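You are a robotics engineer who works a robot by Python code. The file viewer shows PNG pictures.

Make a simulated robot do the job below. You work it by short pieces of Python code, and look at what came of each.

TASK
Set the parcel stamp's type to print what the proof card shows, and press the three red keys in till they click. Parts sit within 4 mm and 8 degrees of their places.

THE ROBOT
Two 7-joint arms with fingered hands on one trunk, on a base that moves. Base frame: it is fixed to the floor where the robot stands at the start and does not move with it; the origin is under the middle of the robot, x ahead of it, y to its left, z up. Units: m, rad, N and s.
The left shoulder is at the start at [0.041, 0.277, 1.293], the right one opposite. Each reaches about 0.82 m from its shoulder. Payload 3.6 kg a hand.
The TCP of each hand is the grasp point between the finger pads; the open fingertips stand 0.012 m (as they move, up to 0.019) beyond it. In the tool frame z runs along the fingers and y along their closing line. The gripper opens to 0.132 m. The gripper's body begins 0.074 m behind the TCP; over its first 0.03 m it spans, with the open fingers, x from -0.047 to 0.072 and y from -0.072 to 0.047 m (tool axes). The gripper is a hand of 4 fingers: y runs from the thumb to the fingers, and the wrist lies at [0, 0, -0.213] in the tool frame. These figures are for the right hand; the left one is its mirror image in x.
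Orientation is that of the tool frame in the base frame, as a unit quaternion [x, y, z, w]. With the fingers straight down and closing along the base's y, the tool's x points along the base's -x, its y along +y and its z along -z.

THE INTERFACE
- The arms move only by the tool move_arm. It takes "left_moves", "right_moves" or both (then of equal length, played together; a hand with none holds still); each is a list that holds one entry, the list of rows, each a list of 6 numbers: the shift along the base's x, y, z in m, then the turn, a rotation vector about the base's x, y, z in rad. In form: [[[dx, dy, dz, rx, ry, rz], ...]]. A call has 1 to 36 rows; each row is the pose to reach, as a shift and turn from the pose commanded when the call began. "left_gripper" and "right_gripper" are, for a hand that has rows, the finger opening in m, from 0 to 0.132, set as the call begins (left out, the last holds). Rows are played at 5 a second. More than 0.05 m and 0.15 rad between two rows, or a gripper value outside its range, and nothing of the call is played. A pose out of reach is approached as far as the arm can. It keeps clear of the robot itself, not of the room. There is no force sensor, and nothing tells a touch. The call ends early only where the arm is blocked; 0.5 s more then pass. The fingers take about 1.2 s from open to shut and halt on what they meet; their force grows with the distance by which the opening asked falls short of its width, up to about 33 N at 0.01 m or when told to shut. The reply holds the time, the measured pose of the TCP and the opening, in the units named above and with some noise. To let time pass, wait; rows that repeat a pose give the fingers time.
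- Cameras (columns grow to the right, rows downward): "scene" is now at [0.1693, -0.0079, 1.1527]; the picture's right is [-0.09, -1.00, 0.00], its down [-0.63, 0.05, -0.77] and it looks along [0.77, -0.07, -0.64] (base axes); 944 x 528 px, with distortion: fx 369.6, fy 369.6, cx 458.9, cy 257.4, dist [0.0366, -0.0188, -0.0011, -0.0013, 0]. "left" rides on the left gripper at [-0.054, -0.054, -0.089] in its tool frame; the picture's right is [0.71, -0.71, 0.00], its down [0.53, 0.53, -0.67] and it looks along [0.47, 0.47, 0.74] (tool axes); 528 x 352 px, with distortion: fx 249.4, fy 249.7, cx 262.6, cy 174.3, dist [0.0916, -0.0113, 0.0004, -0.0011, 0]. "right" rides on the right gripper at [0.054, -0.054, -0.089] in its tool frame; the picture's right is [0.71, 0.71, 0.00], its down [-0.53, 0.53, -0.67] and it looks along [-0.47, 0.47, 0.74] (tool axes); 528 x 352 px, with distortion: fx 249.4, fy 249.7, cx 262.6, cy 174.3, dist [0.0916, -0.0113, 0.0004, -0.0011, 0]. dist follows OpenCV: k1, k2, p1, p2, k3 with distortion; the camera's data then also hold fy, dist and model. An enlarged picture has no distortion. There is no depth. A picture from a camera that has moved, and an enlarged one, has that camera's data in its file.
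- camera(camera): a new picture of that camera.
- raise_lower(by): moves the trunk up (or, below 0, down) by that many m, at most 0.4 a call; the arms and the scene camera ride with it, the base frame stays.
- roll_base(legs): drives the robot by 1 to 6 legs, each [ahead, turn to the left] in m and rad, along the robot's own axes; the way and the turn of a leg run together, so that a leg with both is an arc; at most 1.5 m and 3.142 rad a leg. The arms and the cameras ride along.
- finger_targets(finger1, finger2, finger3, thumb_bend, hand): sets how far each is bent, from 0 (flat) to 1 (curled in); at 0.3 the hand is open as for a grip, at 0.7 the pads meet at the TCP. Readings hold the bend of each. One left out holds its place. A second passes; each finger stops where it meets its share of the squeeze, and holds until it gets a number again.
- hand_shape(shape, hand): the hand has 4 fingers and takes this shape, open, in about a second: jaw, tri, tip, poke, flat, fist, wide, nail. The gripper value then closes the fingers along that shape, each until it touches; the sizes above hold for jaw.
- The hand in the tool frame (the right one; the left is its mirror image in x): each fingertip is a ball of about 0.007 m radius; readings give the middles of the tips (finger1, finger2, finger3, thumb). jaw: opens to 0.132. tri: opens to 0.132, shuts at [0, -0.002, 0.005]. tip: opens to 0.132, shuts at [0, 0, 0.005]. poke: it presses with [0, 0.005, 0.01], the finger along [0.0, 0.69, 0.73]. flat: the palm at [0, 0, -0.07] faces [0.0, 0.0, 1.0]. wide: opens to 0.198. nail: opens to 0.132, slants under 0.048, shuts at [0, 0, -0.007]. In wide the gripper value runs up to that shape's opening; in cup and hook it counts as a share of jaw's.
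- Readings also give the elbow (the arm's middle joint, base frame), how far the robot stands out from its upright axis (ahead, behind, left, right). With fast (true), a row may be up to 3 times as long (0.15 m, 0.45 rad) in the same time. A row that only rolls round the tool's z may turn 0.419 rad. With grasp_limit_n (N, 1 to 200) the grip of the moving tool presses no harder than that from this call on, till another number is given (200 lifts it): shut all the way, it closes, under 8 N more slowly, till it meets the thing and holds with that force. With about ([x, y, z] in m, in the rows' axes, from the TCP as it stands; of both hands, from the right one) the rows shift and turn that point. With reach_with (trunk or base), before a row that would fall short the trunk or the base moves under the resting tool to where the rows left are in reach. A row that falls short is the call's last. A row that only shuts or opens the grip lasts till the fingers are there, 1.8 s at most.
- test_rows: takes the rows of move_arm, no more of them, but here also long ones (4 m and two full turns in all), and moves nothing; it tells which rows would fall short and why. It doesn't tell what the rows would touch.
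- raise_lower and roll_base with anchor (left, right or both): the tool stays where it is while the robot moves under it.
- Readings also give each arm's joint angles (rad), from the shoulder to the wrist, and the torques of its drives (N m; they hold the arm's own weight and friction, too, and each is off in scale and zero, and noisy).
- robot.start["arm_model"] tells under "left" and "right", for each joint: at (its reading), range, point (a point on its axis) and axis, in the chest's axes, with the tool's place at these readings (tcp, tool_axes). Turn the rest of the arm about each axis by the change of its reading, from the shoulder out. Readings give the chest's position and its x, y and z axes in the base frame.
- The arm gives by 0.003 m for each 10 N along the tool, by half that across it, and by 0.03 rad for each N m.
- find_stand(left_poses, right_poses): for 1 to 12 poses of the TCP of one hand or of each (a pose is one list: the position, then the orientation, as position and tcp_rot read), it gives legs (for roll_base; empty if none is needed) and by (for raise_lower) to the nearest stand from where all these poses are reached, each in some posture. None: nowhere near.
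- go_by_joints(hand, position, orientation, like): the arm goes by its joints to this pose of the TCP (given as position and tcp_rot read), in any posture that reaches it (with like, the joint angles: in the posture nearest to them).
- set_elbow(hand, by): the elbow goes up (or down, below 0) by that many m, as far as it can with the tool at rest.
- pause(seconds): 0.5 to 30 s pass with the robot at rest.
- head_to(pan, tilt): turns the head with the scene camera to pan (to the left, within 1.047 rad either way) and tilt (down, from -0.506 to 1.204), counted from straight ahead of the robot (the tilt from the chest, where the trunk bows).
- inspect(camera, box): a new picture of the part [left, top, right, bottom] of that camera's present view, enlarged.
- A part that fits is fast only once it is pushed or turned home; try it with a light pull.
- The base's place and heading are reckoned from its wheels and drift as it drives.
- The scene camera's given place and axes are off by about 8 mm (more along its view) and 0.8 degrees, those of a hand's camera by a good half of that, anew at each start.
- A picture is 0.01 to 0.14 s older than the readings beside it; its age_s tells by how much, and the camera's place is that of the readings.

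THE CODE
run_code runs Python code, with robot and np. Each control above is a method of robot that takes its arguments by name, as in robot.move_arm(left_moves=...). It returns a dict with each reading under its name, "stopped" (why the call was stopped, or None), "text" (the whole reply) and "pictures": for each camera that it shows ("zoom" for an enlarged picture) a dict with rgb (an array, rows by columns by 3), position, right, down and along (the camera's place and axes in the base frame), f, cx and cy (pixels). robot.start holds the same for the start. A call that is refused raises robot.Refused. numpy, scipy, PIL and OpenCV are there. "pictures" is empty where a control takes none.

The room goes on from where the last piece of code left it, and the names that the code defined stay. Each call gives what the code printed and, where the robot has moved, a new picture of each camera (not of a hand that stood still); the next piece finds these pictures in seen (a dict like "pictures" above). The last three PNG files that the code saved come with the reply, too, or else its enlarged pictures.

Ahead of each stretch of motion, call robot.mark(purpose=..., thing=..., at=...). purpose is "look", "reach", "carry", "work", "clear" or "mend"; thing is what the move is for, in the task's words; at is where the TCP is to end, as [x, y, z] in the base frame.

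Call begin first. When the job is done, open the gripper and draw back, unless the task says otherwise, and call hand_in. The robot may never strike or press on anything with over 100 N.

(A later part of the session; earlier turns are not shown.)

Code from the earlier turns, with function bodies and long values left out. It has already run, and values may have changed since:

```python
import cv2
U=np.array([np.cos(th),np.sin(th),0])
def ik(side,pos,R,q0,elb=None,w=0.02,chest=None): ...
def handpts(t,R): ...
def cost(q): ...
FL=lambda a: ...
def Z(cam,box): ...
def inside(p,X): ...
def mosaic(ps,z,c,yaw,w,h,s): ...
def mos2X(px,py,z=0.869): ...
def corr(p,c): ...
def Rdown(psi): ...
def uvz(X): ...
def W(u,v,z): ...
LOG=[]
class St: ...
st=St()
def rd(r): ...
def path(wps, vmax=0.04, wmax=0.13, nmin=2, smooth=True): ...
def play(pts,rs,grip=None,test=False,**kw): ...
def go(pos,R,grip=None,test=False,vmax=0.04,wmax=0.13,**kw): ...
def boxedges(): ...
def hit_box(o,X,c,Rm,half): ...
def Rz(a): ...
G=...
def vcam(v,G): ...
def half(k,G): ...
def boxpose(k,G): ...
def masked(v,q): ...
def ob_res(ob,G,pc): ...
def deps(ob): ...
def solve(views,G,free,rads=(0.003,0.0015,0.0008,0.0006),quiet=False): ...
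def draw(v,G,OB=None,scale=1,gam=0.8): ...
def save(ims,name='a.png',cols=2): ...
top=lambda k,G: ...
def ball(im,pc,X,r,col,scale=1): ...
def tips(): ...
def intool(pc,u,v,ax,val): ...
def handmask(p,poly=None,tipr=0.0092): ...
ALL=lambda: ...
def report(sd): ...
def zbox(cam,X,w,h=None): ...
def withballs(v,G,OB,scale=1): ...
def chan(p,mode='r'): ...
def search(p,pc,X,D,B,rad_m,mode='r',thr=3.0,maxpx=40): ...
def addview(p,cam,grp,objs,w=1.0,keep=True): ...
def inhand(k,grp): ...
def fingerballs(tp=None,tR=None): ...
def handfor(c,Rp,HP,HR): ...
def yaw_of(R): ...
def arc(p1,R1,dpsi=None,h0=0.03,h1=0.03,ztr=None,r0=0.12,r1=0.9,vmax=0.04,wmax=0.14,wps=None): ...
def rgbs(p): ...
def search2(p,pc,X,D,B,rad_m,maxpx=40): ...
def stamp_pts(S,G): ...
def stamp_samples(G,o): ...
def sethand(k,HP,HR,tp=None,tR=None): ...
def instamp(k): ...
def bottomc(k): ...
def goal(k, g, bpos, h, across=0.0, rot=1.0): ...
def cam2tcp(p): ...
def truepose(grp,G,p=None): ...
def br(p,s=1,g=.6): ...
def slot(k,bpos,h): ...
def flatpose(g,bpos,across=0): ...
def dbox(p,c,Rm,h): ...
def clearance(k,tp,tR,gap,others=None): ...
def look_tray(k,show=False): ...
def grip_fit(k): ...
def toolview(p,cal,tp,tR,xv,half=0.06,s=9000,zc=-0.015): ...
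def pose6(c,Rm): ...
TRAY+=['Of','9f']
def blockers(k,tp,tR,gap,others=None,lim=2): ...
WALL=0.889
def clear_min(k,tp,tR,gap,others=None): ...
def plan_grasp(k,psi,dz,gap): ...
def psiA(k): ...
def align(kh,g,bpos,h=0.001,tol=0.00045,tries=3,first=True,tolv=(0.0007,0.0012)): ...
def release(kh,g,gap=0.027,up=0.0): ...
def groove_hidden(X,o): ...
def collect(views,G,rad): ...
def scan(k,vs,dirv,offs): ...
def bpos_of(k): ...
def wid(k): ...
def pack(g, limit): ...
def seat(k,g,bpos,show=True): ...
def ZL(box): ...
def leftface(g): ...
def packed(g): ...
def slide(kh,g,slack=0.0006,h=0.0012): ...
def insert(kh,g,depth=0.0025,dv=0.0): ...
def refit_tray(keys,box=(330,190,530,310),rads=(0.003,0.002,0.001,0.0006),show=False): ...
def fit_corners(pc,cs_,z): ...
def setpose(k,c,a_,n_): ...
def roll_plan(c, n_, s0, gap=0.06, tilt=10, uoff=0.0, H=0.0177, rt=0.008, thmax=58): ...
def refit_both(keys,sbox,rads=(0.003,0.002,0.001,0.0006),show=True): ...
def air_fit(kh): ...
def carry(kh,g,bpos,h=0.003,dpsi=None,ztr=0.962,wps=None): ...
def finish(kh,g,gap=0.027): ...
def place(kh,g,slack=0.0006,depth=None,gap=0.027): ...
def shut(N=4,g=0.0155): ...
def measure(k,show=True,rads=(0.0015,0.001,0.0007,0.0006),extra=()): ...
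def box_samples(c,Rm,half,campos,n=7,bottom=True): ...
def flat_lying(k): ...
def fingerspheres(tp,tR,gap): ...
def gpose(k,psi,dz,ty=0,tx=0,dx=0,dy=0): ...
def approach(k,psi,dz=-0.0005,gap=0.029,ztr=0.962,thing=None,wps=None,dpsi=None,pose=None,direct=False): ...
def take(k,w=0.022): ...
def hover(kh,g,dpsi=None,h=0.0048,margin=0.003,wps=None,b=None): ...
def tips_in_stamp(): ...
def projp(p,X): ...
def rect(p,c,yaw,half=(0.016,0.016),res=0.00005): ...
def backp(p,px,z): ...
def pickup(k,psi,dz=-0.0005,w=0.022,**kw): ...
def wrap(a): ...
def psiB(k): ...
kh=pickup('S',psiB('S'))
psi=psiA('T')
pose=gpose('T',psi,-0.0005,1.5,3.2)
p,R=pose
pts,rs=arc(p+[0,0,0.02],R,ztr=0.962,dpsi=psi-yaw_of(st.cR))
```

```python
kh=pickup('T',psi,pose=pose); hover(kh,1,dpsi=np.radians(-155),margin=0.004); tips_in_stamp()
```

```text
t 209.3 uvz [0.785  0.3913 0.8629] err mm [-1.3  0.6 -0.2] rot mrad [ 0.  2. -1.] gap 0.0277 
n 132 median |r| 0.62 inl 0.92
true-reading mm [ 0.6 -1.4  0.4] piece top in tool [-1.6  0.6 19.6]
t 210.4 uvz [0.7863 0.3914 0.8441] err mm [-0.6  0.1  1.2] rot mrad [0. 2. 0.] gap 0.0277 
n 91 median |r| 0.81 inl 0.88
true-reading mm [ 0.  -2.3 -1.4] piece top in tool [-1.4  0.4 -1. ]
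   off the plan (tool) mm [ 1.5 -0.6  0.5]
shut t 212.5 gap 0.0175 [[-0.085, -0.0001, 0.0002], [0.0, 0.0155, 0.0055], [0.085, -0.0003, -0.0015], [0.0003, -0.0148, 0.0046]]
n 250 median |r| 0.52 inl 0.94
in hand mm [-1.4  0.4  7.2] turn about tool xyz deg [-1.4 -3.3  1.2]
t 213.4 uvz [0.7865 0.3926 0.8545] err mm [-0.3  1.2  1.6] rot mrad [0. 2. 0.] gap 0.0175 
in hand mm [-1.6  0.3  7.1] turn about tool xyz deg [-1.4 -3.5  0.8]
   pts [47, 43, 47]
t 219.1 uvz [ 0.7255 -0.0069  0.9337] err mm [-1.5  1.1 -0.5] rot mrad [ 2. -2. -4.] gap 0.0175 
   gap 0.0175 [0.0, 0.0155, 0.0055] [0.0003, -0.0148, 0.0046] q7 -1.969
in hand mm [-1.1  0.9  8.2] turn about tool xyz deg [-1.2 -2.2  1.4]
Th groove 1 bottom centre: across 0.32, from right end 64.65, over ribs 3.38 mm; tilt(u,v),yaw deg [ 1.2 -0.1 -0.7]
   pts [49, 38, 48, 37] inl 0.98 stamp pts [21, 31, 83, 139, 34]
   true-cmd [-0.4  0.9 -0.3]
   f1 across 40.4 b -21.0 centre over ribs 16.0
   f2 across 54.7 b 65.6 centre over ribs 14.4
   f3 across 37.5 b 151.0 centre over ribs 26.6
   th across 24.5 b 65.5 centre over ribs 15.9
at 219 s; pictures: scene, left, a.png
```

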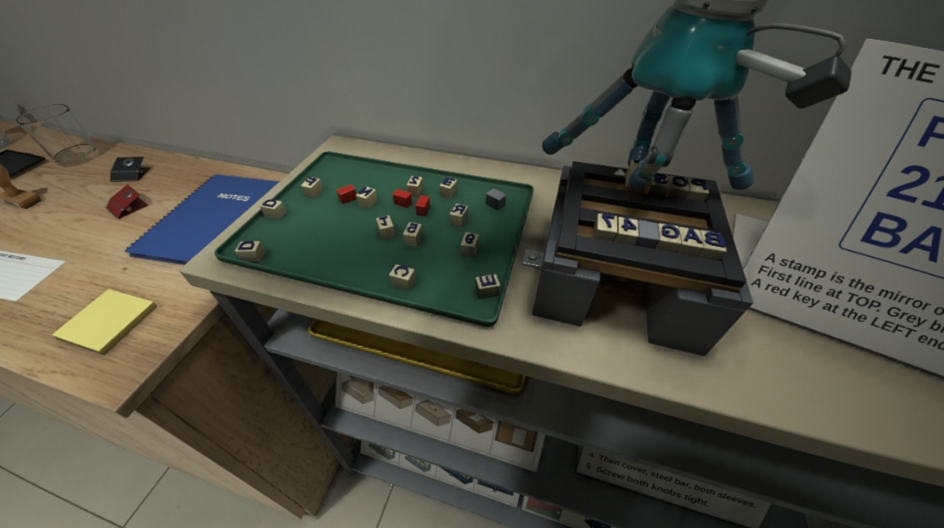

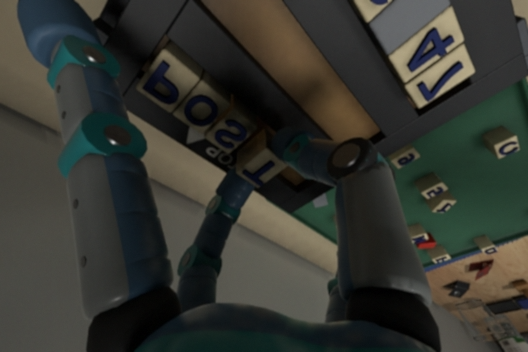

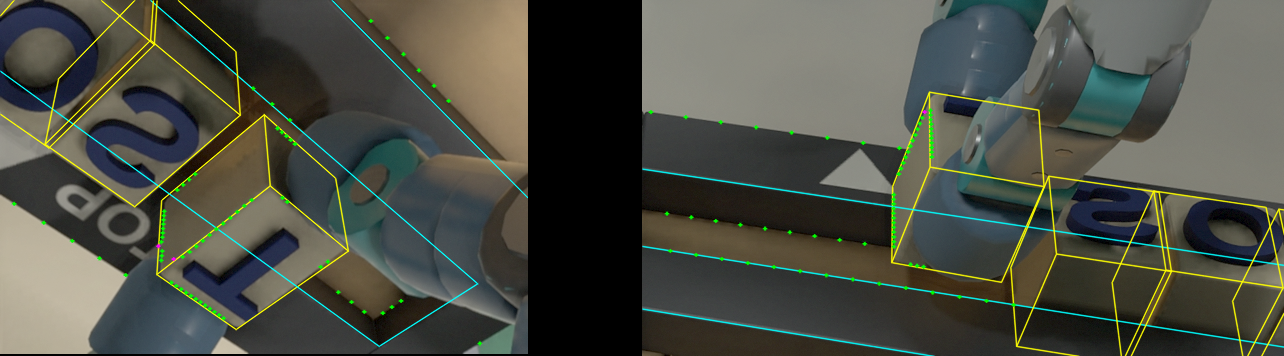

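```python
def place(kh,g,slack=0.0006,depth=None,gap=0.027,tol=0.003):
    b=slide(kh,g,slack); o,rv=st.last
    if abs(o[0])>0.0012 or o[2]<-0.0004 or not -0.0012<o[1]-b<tol: print('CHECK before insert'); return False
    if depth is None: depth=float(np.clip(st.HP[2]+0.00855-0.0125-0.0003,0.0025,0.004))
    insert(kh,g,depth=depth,dv=0.0003 if o[1]-b<0.001 else 0.0); return finish(kh,g,gap)
print(place(kh,1))
```

```text
t 220.0 uvz [ 0.7256 -0.0153  0.9325] err mm [-1.1  0.   0.5] rot mrad [  2.  -1. -10.] gap 0.0175 
in hand mm [-1.1  1.1  8.3] turn about tool xyz deg [-1.4 -1.8  1.2]
Th groove 1 bottom centre: across 0.44, from right end 57.49, over ribs 1.79 mm; tilt(u,v),yaw deg [ 0.7  0.  -0.1]
   pts [40, 41, 33, 36] inl 0.93 stamp pts [23, 32, 85, 143, 32]
t 220.8 uvz [ 0.7259 -0.0134  0.9263] err mm [-0.4  1.6  0.1] rot mrad [  2.  -1. -10.] gap 0.0172 
in hand mm [-1.   1.1  8.4] turn about tool xyz deg [-1.5 -2.3  1.4]
Th groove 1 bottom centre: across 0.53, from right end 58.19, over ribs -3.68 mm; tilt(u,v),yaw deg [ 0.2 -0.2 -0.3]
   pts [31, 32, 30, 32] inl 0.95 stamp pts [18, 38, 82, 137, 39]
open t 222.1 0.0255 [[-0.0933, -0.0006, -0.0061], [-0.0002, 0.0208, 0.0062], [0.0943, 0.0, -0.008], [-0.0004, -0.0193, 0.0062]]
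Tz groove 1 bottom centre: across 0.42, from right end 60.16, over ribs -7.27 mm; tilt(u,v),yaw deg [-0.5 -1.9 -0.6]
   pts [41, 0, 31, 0]
True
at 222 s; pictures: scene, left, a.png
```

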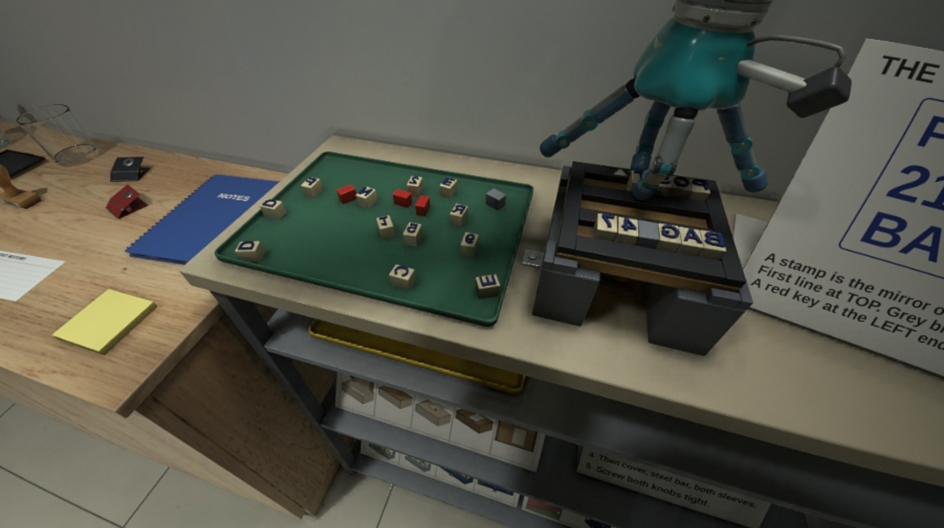

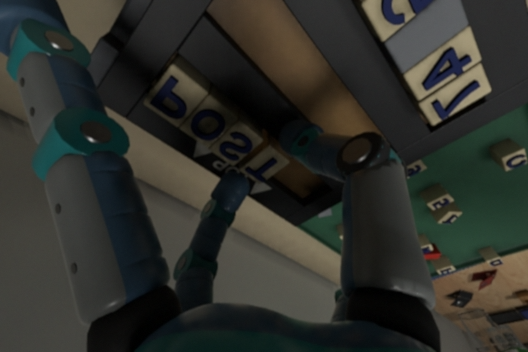

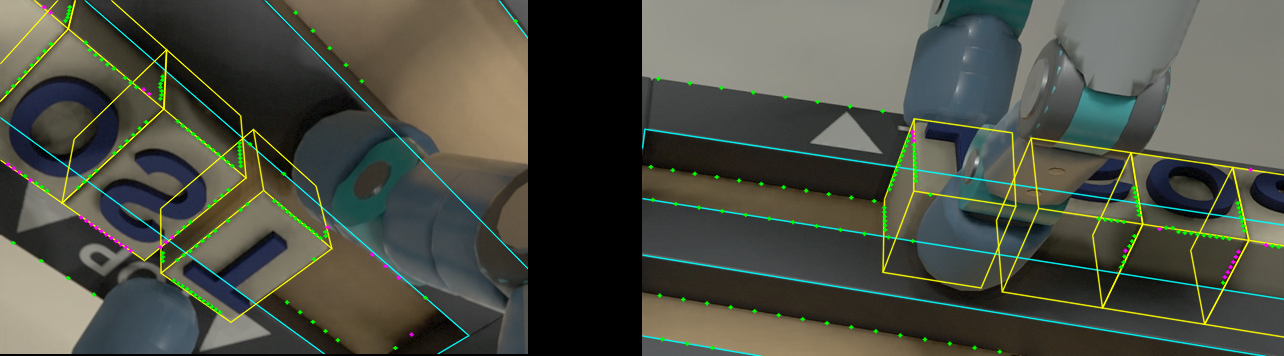

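```python
def bestgrip(k,psi,dz,gap=0.029,txs=(0,2,-2,4,-4),tys=(0,2,-2,3.5,-3.5),dps=(0,3,-3),others=None,n=5,w=0.022):
    L=[]
    for tx in txs:
        for ty in tys:
            for dp in dps:
                p,R=gpose(k,psi+np.radians(dp),dz,ty,tx); m1,l1=clear_min(k,p,R,max(gap,0.0241),others); m2,l2=clear_min(k,p,R,w-0.002,others)
                l2=[s for s in l2]; m2=min([float(s.split()[1])*1e-3+(0.003 if 'floor' in s else 0) for s in l2])
                L.append((min(m1,m2,0.004)-0.00025*(abs(tx)+abs(ty)*0.6+abs(dp)*0.6),tx,ty,dp,l1,l2))
    L.sort(key=lambda a:-a[0])
    for a in L[:n]: print(k,round(np.degrees(psi)),'tx,ty,dpsi',a[1:4],a[4],a[5])
    return L
bestgrip('E2',psiB('E2'),0.0); bestgrip('E1',psiB('E1'),0.001,txs=(0,)); None
```

```text
E2 4 tx,ty,dpsi (0, -3.5, 0) ['pinch-stamp 0.2', 'side-floor 7.9', 'side-9 12.8'] ['side-9 0.6', 'side-floor 1.1', 'pinch-stamp 2.6']
E2 4 tx,ty,dpsi (4, -3.5, -3) ['pinch-stamp 1.9', 'side-floor 7.9', 'side-9 13.8'] ['side-floor 1.1', 'side-9 1.5', 'pinch-stamp 6.0']
E2 4 tx,ty,dpsi (2, -3.5, 0) ['pinch-stamp 1.5', 'side-floor 7.9', 'side-9 12.6'] ['side-9 0.5', 'side-floor 1.1', 'pinch-stamp 4.6']
E2 4 tx,ty,dpsi (2, -2, -3) ['pinch-stamp 1.0', 'side-floor 10.3', 'side-R 12.8'] ['side-9 0.4', 'side-floor 3.2', 'pinch-stamp 4.6']
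E2 4 tx,ty,dpsi (2, -3.5, -3) ['pinch-stamp 0.6', 'side-floor 7.9', 'side-9 14.0'] ['side-floor 1.1', 'side-9 1.6', 'pinch-stamp 3.9']
E1 -124 tx,ty,dpsi (0, -3.5, -3) ['pinch-K3 2.8', 'side-floor 8.9', 'side-g1 13.7'] ['side-g1 1.1', 'side-floor 2.1', 'pinch-K3 6.8']
E1 -124 tx,ty,dpsi (0, -3.5, 0) ['pinch-K3 3.6', 'side-floor 8.9', 'side-g1 12.8'] ['side-g1 0.6', 'side-floor 2.1', 'pinch-K3 7.3']
E1 -124 tx,ty,dpsi (0, -3.5, 3) ['pinch-K3 4.6', 'side-floor 8.9', 'side-g1 11.9'] ['side-g1 0.2', 'side-floor 2.1', 'pinch-K3 8.0']
E1 -124 tx,ty,dpsi (0, -2, -3) ['pinch-K3 2.9', 'side-floor 11.3', 'side-g1 12.3'] ['side-g1 -0.5', 'side-floor 4.2', 'pinch-K3 6.9']
E1 -124 tx,ty,dpsi (0, -2, 0) ['pinch-K3 3.7', 'side-g1 11.3', 'side-floor 11.3'] ['side-g1 -1.2', 'side-floor 4.2', 'pinch-K3 7.4']
at 222 s; pictures: none, as the robot has not moved
```

```python
psi=psiB('E2')+np.radians(-1); pose=gpose('E2',psi,0.0,-2.5,3.5); print(clear_min('E2',*pose,0.027),clear_min('E2',*pose,0.02))
p,R=pose; pts,rs=arc(p+[0,0,0.02],R,ztr=0.962,dpsi=psi-yaw_of(st.cR))
print('stamp on way in',np.round([clear_min('E2',a,b,0.027)[0]*1e3 for a,b in zip(pts,rs)],0))
x=G['stamp']; print(uvz(np.r_[x[:2],x[3]]),np.degrees(x[2]))
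a=Z('scene',[470,200,650,330]); save([br(a)],'b.png')
```

```text
(np.float64(0.0033446459017864253), ['pinch-stamp 3.3', 'side-floor 9.5', 'side-9 12.0']) (np.float64(-0.00022805394335713262), ['side-9 -0.2', 'side-floor 2.5', 'pinch-stamp 6.4'])
stamp on way in [10. 29. 35. 35. 35. 35. 37. 37. 37. 39. 42. 45. 38. 26. 15.  9.  4.  3.]
[ 0.6872 -0.0158  0.9137] -24.630660167579308
at 222 s; pictures: b.png
```

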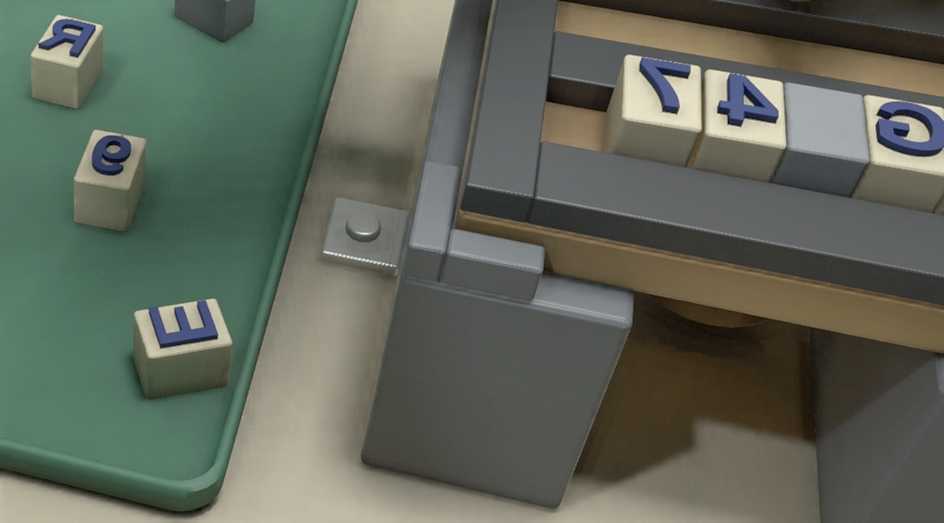

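```python
psi=psiB('E1'); pose=gpose('E1',psi,0.0008,-3.0,0); print(clear_min('E1',*pose,0.029),clear_min('E1',*pose,0.02))
p,R=pose; pts,rs=arc(p+[0,0,0.02],R,ztr=0.962,dpsi=psi-yaw_of(st.cR))
print('way in',np.round([clear_min('E1',a,b,0.029)[0]*1e3 for a,b in zip(pts,rs)],0))
kh=pickup('E1',psi,pose=pose)
c,Rp=slot(1,0.08,0.0048); p1,R1=handfor(c,Rp,st.HP,st.HR); pts,rs=arc(p1,R1,dpsi=np.radians(190),ztr=0.962,vmax=0.028,wmax=0.12)
print('way out',[clear_min('E1',a,b,0.02)[1][0] for a,b in zip(pts,rs)])
```

```text
(np.float64(0.0035843341754586474), ['pinch-K3 3.6', 'side-floor 9.5', 'side-g1 12.1']) (np.float64(-0.00016928990881767865), ['side-g1 -0.2', 'side-floor 2.6', 'pinch-K3 7.3'])
way in [10. 28. 36. 36. 49. 50. 54. 57. 49. 42. 23. 16.]
t 225.0 uvz [0.7794 0.2035 0.867 ] err mm [-0.7 -0.7  2.6] rot mrad [ 3.  3. -2.] gap 0.0265 
n 255 median |r| 1.12 inl 0.64
true-reading mm [-0.7 -0.4 -0.1] piece top in tool [ 2.4  1.3 23.2]
t 225.8 uvz [0.7798 0.205  0.8448] err mm [-1.3 -0.1  2.3] rot mrad [ 3.  3. -2.] gap 0.0265 
n 205 median |r| 0.85 inl 0.84
true-reading mm [1.2 0.1 0.2] piece top in tool [-1.2 -0.7  1.5]
   off the plan (tool) mm [ 1.   0.7 -0.7]
shut t 227.7 gap 0.0173 [[-0.0862, 0.0004, -0.0008], [0.0003, 0.0155, 0.0043], [0.0833, -0.0005, 0.0004], [0.0003, -0.0157, 0.0051]]
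n 547 median |r| 0.82 inl 0.8
in hand mm [-0.5  0.7 10.2] turn about tool xyz deg [ 1.2  3.6 -0.6]
t 228.7 uvz [0.7814 0.2045 0.8532] err mm [ 0.2 -0.6  0.7] rot mrad [ 3.  3. -2.] gap 0.0173 
in hand mm [-0.6  0.7 10.4] turn about tool xyz deg [ 2.   3.5 -0.4]
   pts [44, 43, 34]
way out ['pinch-K3 17.9', 'side-floor 38.8', 'side-stamp 53.4', 'side-stamp 57.0', 'palm-wall 59.6', 'palm-wall 60.4', 'palm-wall 61.2', 'side-wall 55.5', 'side-wall 48.8', 'side-wall 43.6', 'side-wall 39.7', 'side-wall 36.7', 'side-wall 34.7', 'side-wall 33.6', 'side-wall 33.6', 'side-wall 34.7', 'side-wall 36.9', 'side-wall 40.2', 'cam-wall 40.9', 'cam-wall 39.9', 'side-stamp 37.6', 'side-stamp 37.5', 'pinch-stamp 36.8', 'pinch-stamp 35.7', 'pinch-stamp 35.6', 'pinch-stamp 35.6', 'pinch-stamp 35.6', 'pinch-stamp 35.3', 'pinch-stamp 32.5', 'pinch-stamp 21.1', 'pinch-stamp 10.9']
at 229 s; pictures: scene, left, a.png
```

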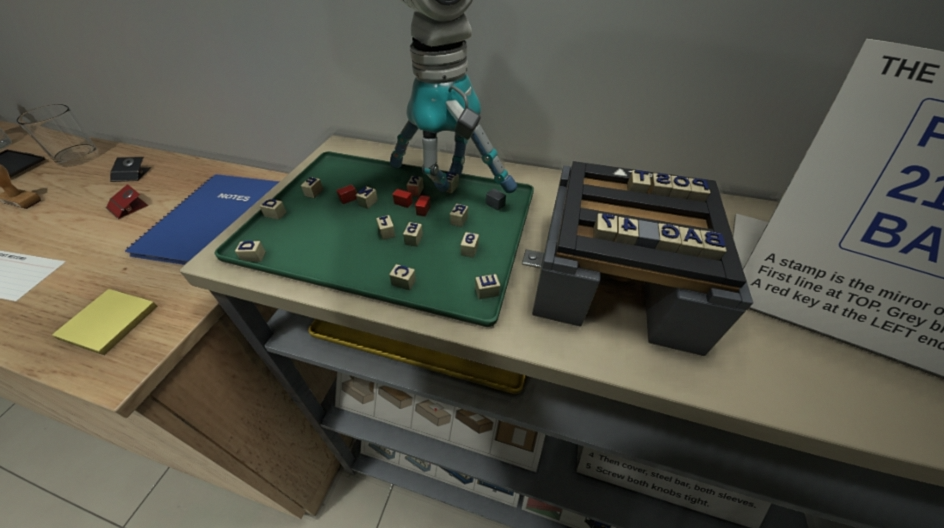

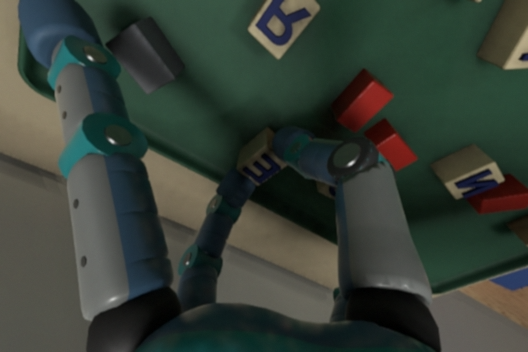

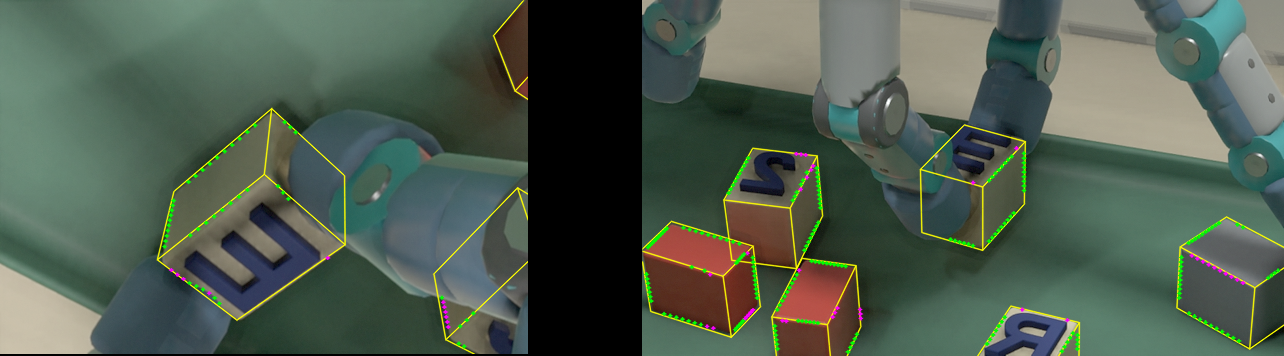

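```python
hover(kh,1,dpsi=np.radians(190),margin=0.004); tips_in_stamp()
```

```text
left hand would fall short: row 29, 30, 31 (row 29: joint 7 at its end (1 is at the shoulder); short by 0.004 m and 2.234 rad; another posture of the arm reaches the last pose; with reach_with the robot looks for a place from which the rows are in reach)
left fingertips at the last pose, as now bent (base frame): [[0.705, -0.212, 0.944], [0.653, -0.282, 0.933], [0.632, -0.364, 0.933], [0.682, -0.296, 0.932]]
Traceback (most recent call last):
  File "code116", line 1, in <module>
    hover(kh,1,dpsi=np.radians(190),margin=0.004); tips_in_stamp()
    ~~~~~^^^^^^^^^^^^^^^^^^^^^^^^^^^^^^^^^^^^^^^^
  File "code99", line 4, in hover
    r=carry(kh,g,b,h=h,dpsi=dpsi,wps=wps); T=r['left_fingertips']; print('   gap',r['left_finger_gap'],T[1],T[3],'q7',r['left_joint angles'][6])
  File "code80", line 10, in carry
    if not t.startswith('every row'): print(t); raise Exception('reach')
                                                ^^^^^^^^^^^^^^^^^^^^^^^^
Exception: reach
at 229 s; pictures: scene
```

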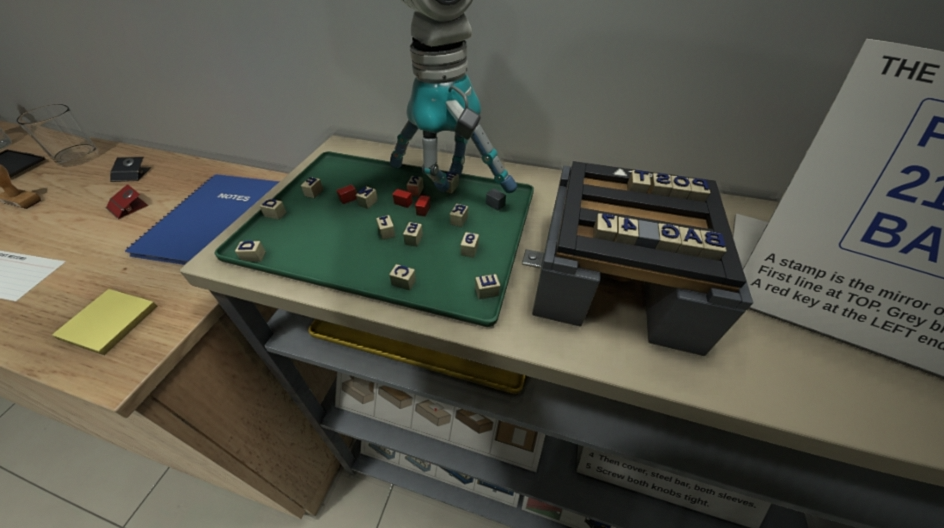

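```python
def play(pts,rs,grip=None,test=False,**kw):
    rows=[]; prev=np.zeros(3)
    for p,R in zip(pts,rs):
        rv=(R*st.cR.inv()).as_rotvec(); a=np.linalg.norm(rv)
        if a>1e-6:
            alt=rv*(1-2*np.pi/a)
            if np.linalg.norm(alt-prev)<np.linalg.norm(rv-prev): rv=alt
        prev=rv; rows.append(FL(np.r_[p-st.cp,rv]))
    if test: return robot.test_rows(left_moves=[rows])
    if grip is not None: kw['left_gripper']=float(grip)
    r=robot.move_arm(left_moves=[rows],**kw)
    st.cp=np.array(pts[-1]); st.cR=rs[-1]; rd(r)
    e=st.p-st.cp; er=(st.R*st.cR.inv()).as_rotvec(); LOG.append((r['t'],st.cp.copy(),st.p.copy(),er))
    print('t',r['t'],'uvz',uvz(st.p),'err mm',np.round(uvz(e)*1e3,1),'rot mrad',np.round(uvz(er)*1e3,0),'gap',r['left_finger_gap'],'STOP '+str(r['stopped']) if r['stopped'] else '')
    return r
hover(kh,1,dpsi=np.radians(190),margin=0.004); tips_in_stamp()
```

```text
t 235.3 uvz [0.7278 0.0084 0.9379] err mm [-0.5  1.5  0.5] rot mrad [-5. -2. -3.] gap 0.0173 
   gap 0.0173 [0.0003, 0.0155, 0.0043] [0.0003, -0.0157, 0.0051] q7 1.127
in hand mm [-0.7  0.5 10.3] turn about tool xyz deg [ 2.1  3.7 -0.3]
E1h groove 1 bottom centre: across 0.93, from right end 81.78, over ribs 5.34 mm; tilt(u,v),yaw deg [-0.3 -0.3 -0.2]
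   pts [55, 49, 52, 49] inl 0.94 stamp pts [25, 23, 64, 120, 87]
   true-cmd [0.8 1.5 0.4]
   f1 across 42.7 b 167.6 centre over ribs 31.4
   f2 across 26.0 b 80.6 centre over ribs 20.3
   f3 across 41.2 b -2.6 centre over ribs 18.8
   th across 57.1 b 80.4 centre over ribs 18.5
at 235 s; pictures: scene, left, a.png
```

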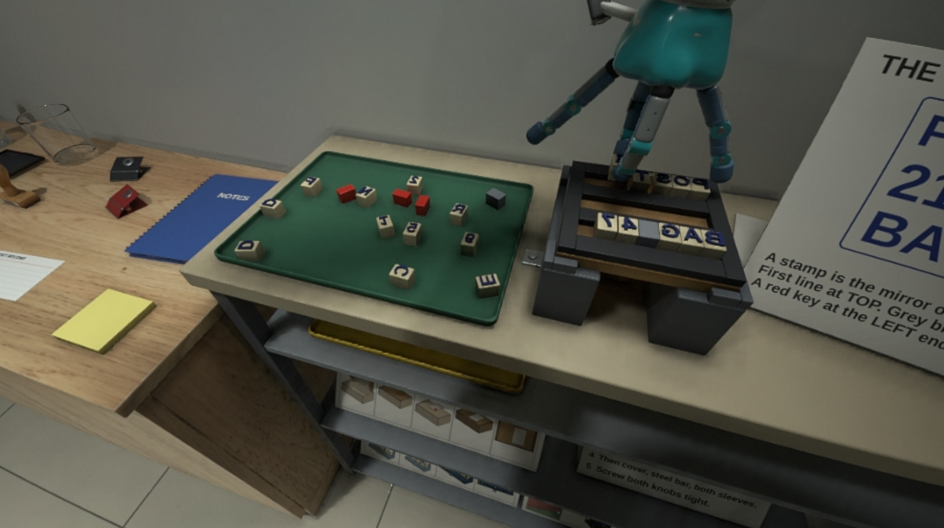

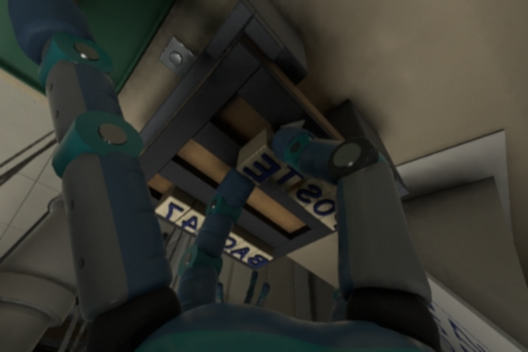

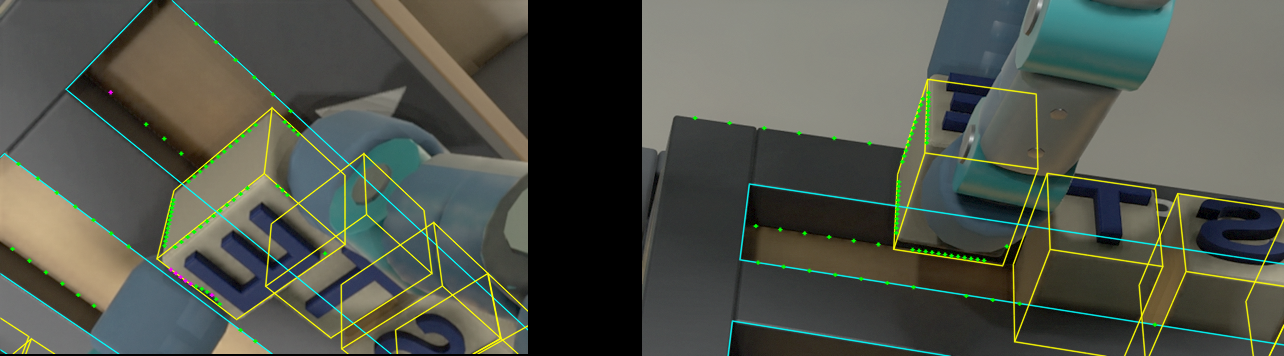

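```python
def slide(kh,g,slack=0.0006,h=0.0012):
    b=packed(g)+wid(kh)/2+slack; p,R=goal(kh,g,b,h); Rs=Rz(G['stamp'][2]); d=p-st.cp; dv=(d@Rs[:,1])*Rs[:,1]; L=np.linalg.norm(dv)
    free=max(st.last[0][1]-wid(kh)/2-leftface(g)-0.001,0); f0=float(np.clip(free/max(L,1e-6),0.15,0.6))
    n=max(int(np.ceil(L*(1-f0)/0.004)),1); p0=st.cp+d-dv
    pts=[p0+dv*f0]+[p0+dv*(f0+(1-f0)*(i+1)/n) for i in range(n)]
    play(pts,[R]*len(pts)); st.last=measure(kh); pack(g,st.last[0][1]-wid(kh)/2); return b
print(place(kh,1,depth=0.003)); tips_in_stamp()
```

```text
t 236.2 uvz [ 0.7261 -0.0008  0.9345] err mm [-1.3  1.2  1.3] rot mrad [ 1.  6. -6.] gap 0.0173 
in hand mm [-0.9  0.3  9.7] turn about tool xyz deg [ 1.4  3.6 -0. ]
E1h groove 1 bottom centre: across -0.91, from right end 72.86, over ribs 2.12 mm; tilt(u,v),yaw deg [ 0.1  1.1 -0.6]
   pts [55, 48, 54, 46] inl 0.89 stamp pts [24, 34, 69, 130, 80]
t 237.0 uvz [ 0.7273 -0.0012  0.9298] err mm [-0.8  0.5  1.7] rot mrad [ 1.  6. -6.] gap 0.0173 
in hand mm [-0.8  0.5  9.9] turn about tool xyz deg [ 1.5  3.9 -0.2]
E1h groove 1 bottom centre: across -0.22, from right end 72.59, over ribs -2.61 mm; tilt(u,v),yaw deg [-0.2  0.9 -0.4]
   pts [52, 35, 49, 34] inl 0.95 stamp pts [20, 38, 60, 120, 70]
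open t 238.3 0.0248 [[-0.0952, -0.0001, -0.008], [0.0002, 0.0202, 0.0064], [0.0937, 0.0007, -0.0074], [-0.0005, -0.0189, 0.0063]]
E1z groove 1 bottom centre: across -0.16, from right end 72.64, over ribs -7.30 mm; tilt(u,v),yaw deg [-1.1 -0.2  0.6]
   pts [62, 0, 30, 0]
True
   f1 across 42.3 b 165.5 centre over ribs 30.0
   f2 across 20.2 b 71.5 centre over ribs 10.3
   f3 across 39.1 b -22.9 centre over ribs 17.2
   th across 59.3 b 71.8 centre over ribs 8.8
at 238 s; pictures: scene, left, a.png
```

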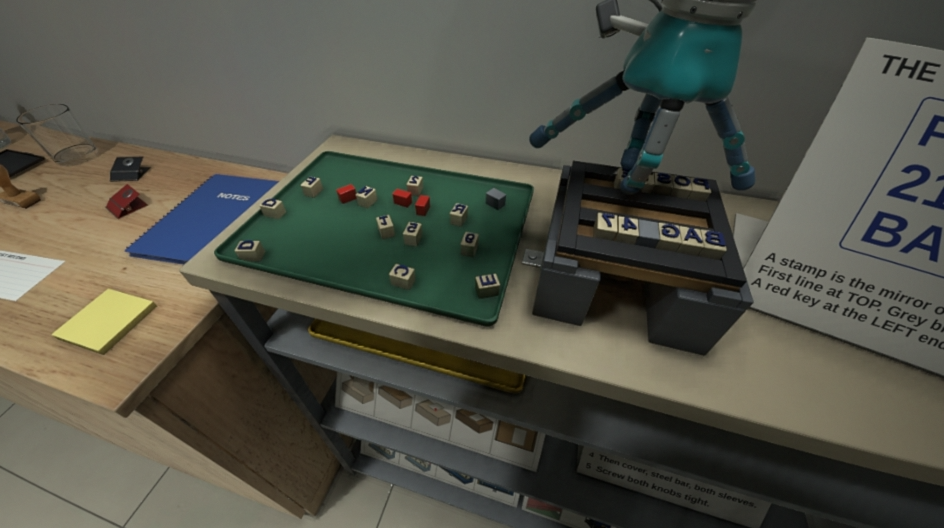

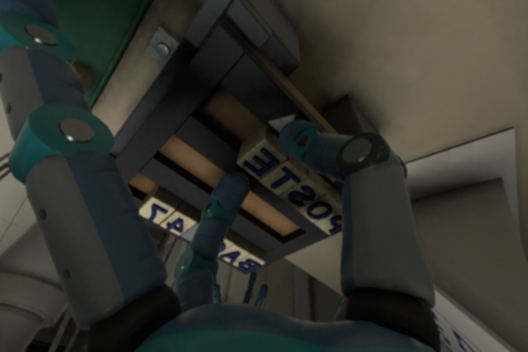

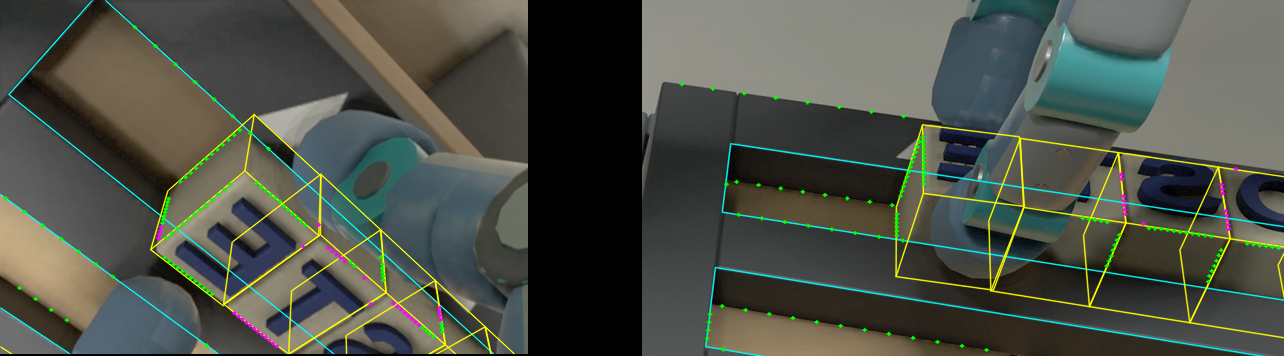

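```python
def faceview(k):
    p=zbox('scene',top(k,G),44); rgb=p['rgb'].astype(int); m=((rgb[...,2]-rgb[...,0]>30)&(rgb[...,2]>60)).astype(np.uint8)
    n,lab,stt,cen=cv2.connectedComponentsWithStats(m); q=projp(p,top(k,G)); L=[i for i in range(1,n) if stt[i,4]>800]
    i=min(L,key=lambda i:np.linalg.norm(cen[i]-[472,264])); c=backp(p,cen[i],0.8455)
    return br({'rgb':rect(p,c,G['p_'+k][2],half=(0.016,0.014),res=0.0001)})
save([faceview(k) for k in ('D1','2','1','D2','E2','C')],'b.png',cols=6)
psi=psiB('D1'); pose=gpose('D1',psi,0.0008,4.0,0); print(clear_min('D1',*pose,0.029),clear_min('D1',*pose,0.02))
```

```text
(np.float64(0.007877326670563845), ['side-floor 7.9', 'side-D2 15.7', 'side-F 19.1']) (np.float64(0.0011629175048005758), ['side-floor 1.2', 'side-D2 7.7', 'side-F 11.7'])
at 238 s; pictures: b.png
```

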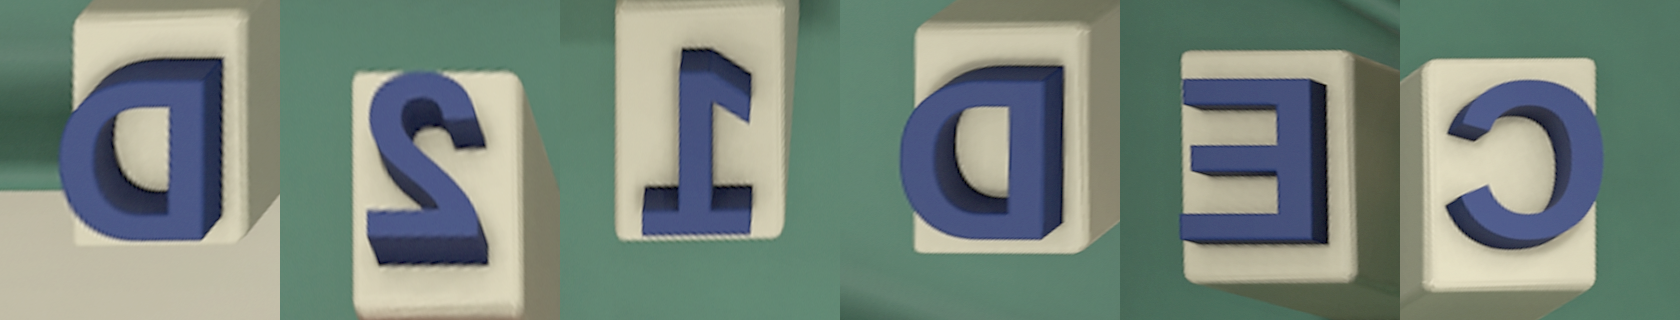

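```python
p=zbox('scene',(top('D1',G)+top('D2',G))/2,130); rgb=p['rgb'].astype(int); m=((rgb[...,2]-rgb[...,0]>30)&(rgb[...,2]>60)).astype(np.uint8)
n,lab,stt,cen=cv2.connectedComponentsWithStats(m); print([(np.round(cen[i]),stt[i,4],uvz(backp(p,cen[i],0.8452))) for i in range(1,n) if 150<stt[i,4]<5000])
c0=W(0.64,0.40,0.8339); im=br({'rgb':rect(p,c0,np.radians(-24),half=(0.08,0.06),res=0.0002)})
for v in np.arange(0.35,0.46,0.01):
    x=int((0.46-v)/0.0002); cv2.line(im,(x,0),(x,20),(255,255,0),1); cv2.putText(im,'%d'%round(v*1e3),(x-12,34),0,0.4,(255,255,0))
save([br(p),im],'b.png')
```

```text
[(array([253.,  69.]), np.int32(389), array([0.6909, 0.4731, 0.8452])), (array([544., 112.]), np.int32(2188), array([0.6948, 0.4119, 0.8452])), (array([377., 419.]), np.int32(3053), array([0.6154, 0.3856, 0.8452]))]
at 238 s; pictures: b.png
```

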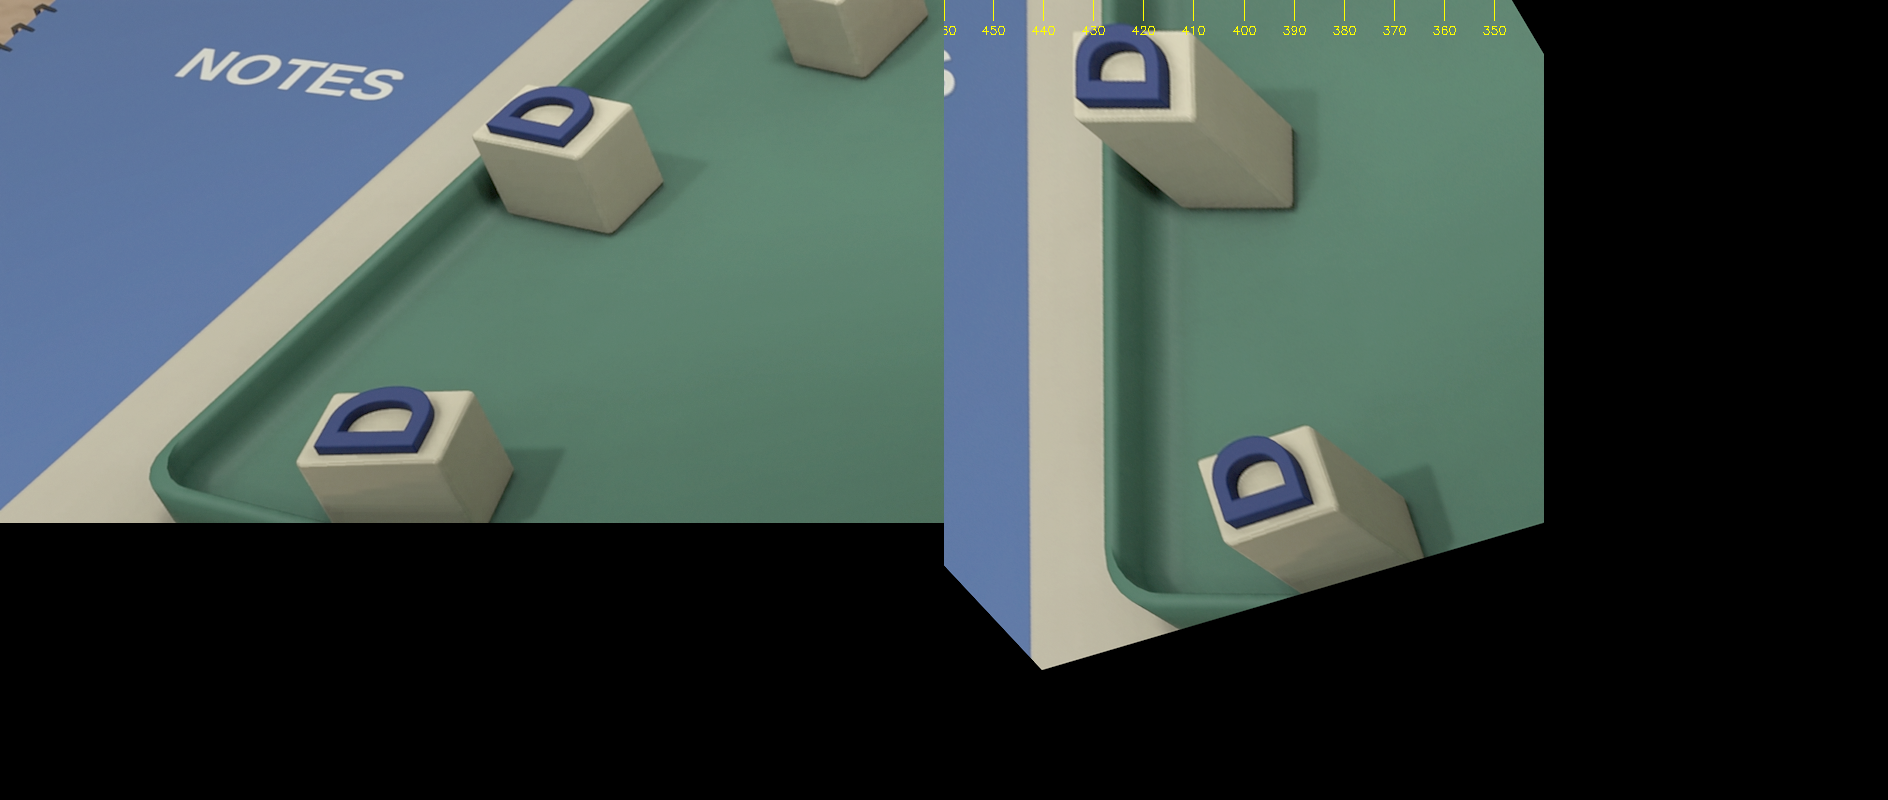

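```python
psi=psiB('D1'); pose=gpose('D1',psi,0.0022,3.2,-2.0); p,R=pose
print([np.round(uvz(p+R.apply(t)),4) for t in ([0,0.0155,0.005],[0,-0.0155,0.005],[0.085,0,0],[-0.085,0,0])])
r=approach('D1',psi,pose=pose)
a=ZL([170,60,370,193]); b=zbox('scene',top('D1',G),110)
save([br(a,1.4),br(b,0.9)],'a.png')
```

```text
[array([0.6739, 0.42  , 0.8413]), array([0.6739, 0.389 , 0.8402]), array([0.5893, 0.4042, 0.8505]), array([0.7591, 0.4044, 0.841 ])]
t 242.2 uvz [0.6713 0.4062 0.8676] err mm [-2.9  1.9  1.8] rot mrad [ 2.  3. -1.] gap 0.0266 
n 117 median |r| 0.46 inl 0.97
true-reading mm [ 1.2 -1.8 -1.4] piece top in tool [-2.8 -0.8 22.5]
t 243.1 uvz [0.6744 0.4042 0.8458] err mm [-1.  -0.1  0.3] rot mrad [ 0.  1. -3.] gap 0.0266 
n 131 median |r| 0.63 inl 0.96
true-reading mm [-0.2 -1.3  0.4] piece top in tool [0.1 1.4 2.7]
   off the plan (tool) mm [ 0.  -1.4 -0.5]
at 243 s; pictures: scene, left, a.png
```

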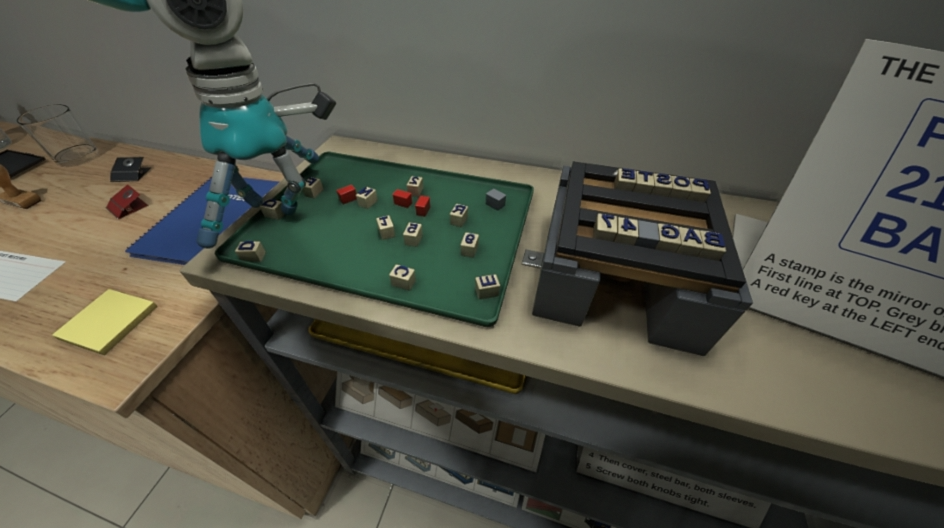

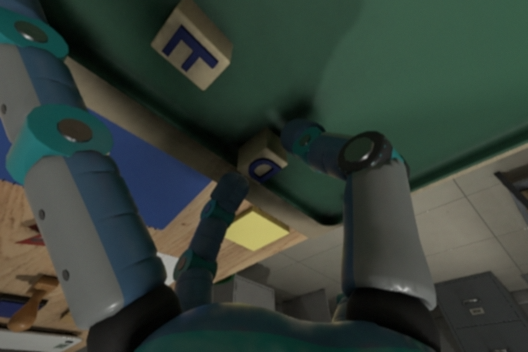

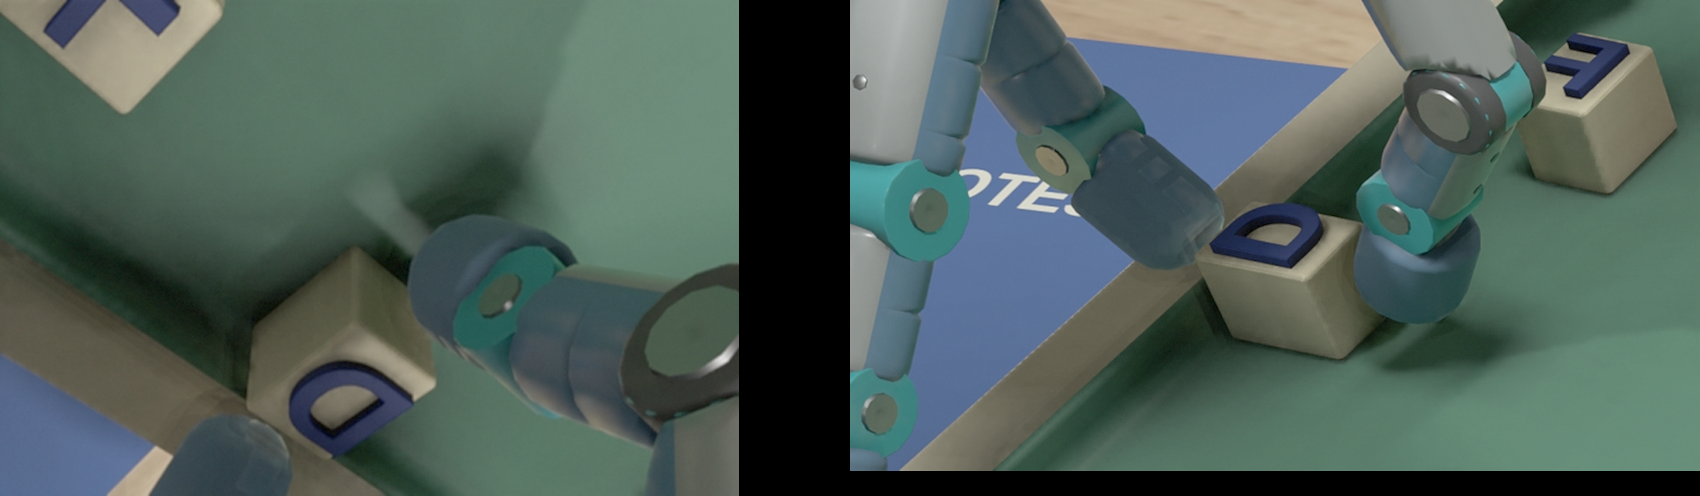

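```python
def shut(N=4,g=0.0155,d=(0,0,0)):
    r=robot.move_arm(left_moves=[[FL(np.r_[d,0,0,0])]],left_gripper=g,grasp_limit_n=N); st.cp=st.cp+np.array(d); r=robot.pause(seconds=1.0); rd(r); print('shut t',r['t'],'gap',r['left_finger_gap'],r['left_fingertips']); return r
def take(k,w=0.022,d=(0,0,0)):
    st.gw=w; r=shut(g=w-0.0065,d=d)
    if not w-0.0055<r['left_finger_gap']<w+0.001: raise Exception('odd grip')
    kh=grip_fit(k); h0=st.HP.copy()
    robot.mark(purpose='carry',thing=st.thing,at=FL(slot(0,0.056,0)[0]))
    r=go(st.cp+[0,0,0.010],st.cR,vmax=0.004); n=air_fit(kh)
    if np.linalg.norm(st.HP-h0)>0.0015 or n[0]<20 or r['left_finger_gap']<w-0.0055: raise Exception('moved in the grip')
    return kh
kh=take('D1',d=(0,0,-0.0007))
```

```text
shut t 245.0 gap 0.018 [[-0.0824, 0.0005, 0.0], [0.0004, 0.0157, 0.0043], [0.0851, 0.0003, -0.0013], [0.0005, -0.0153, 0.0054]]
n 233 median |r| 0.46 inl 0.91
in hand mm [-0.2  0.4  9.3] turn about tool xyz deg [ 1.1 -4.3  0.7]
t 245.9 uvz [0.6748 0.4053 0.8555] err mm [-0.7  1.1  0.7] rot mrad [ 0.  1. -1.] gap 0.018 
in hand mm [-0.2  0.3  9.3] turn about tool xyz deg [ 0.7 -4.5  0.5]
   pts [42, 39, 38]
at 246 s; pictures: scene, left, a.png
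```

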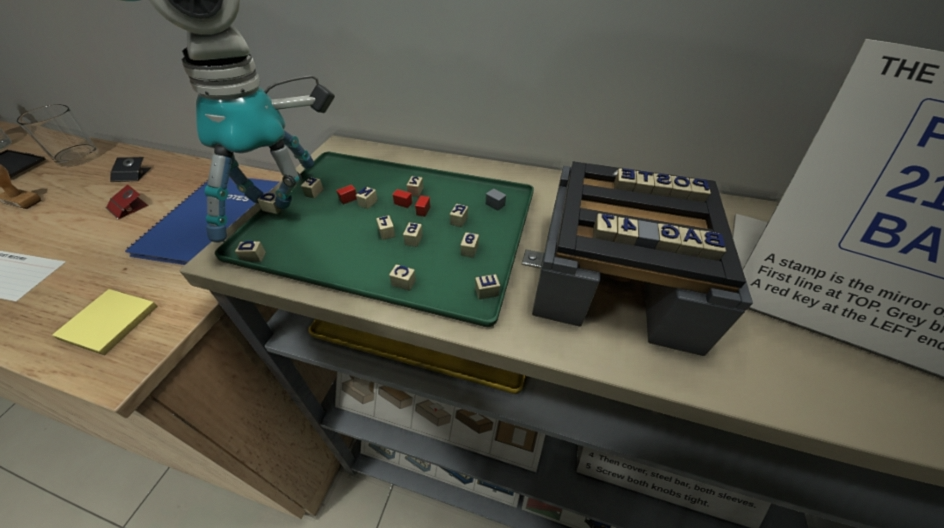

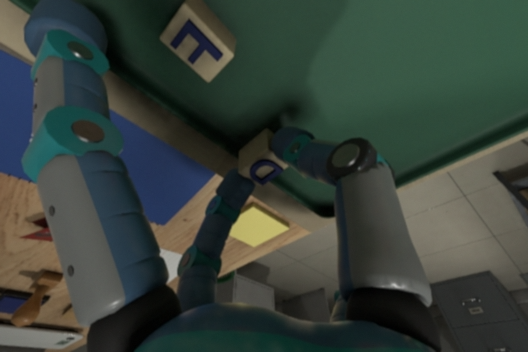

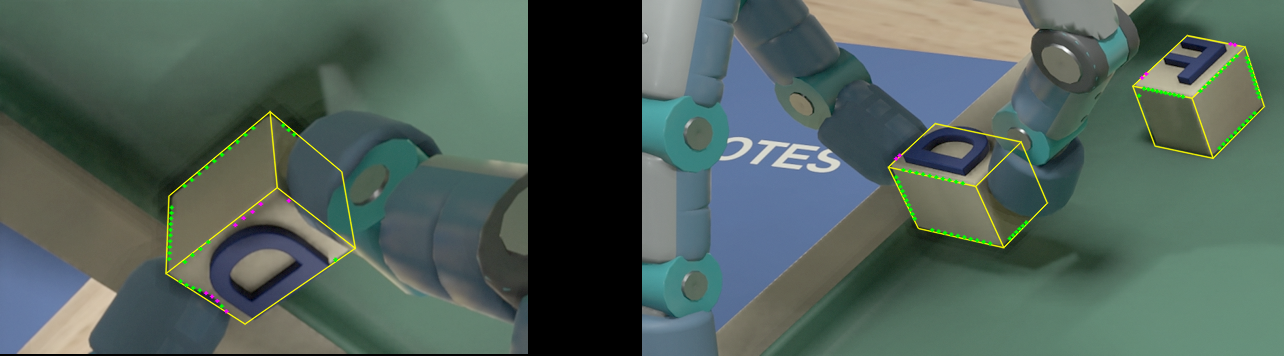

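```python
hover(kh,1,margin=0.003); tips_in_stamp()
```

```text
t 250.4 uvz [0.7272 0.0214 0.937 ] err mm [-0.7  1.4  0.7] rot mrad [-3. -1. -5.] gap 0.0168 
   gap 0.0168 [-0.0001, 0.0172, 0.0059] [0.0005, -0.0153, 0.0054] q7 1.169
in hand mm [-0.4  0.6  9.8] turn about tool xyz deg [ 1.3 -2.6  0.9]
D1h groove 1 bottom centre: across 0.25, from right end 91.08, over ribs 3.95 mm; tilt(u,v),yaw deg [-2.  -0.7 -0.5]
   pts [53, 35, 50, 31] inl 0.86 stamp pts [30, 15, 72, 113, 85]
   true-cmd [ 0.4 -0.5 -0.3]
   f1 across 39.7 b 173.9 centre over ribs 15.8
   f2 across 23.4 b 91.3 centre over ribs 16.6
   f3 across 41.9 b 10.2 centre over ribs 28.7
   th across 55.9 b 90.9 centre over ribs 16.8
at 250 s; pictures: scene, left, a.png
```

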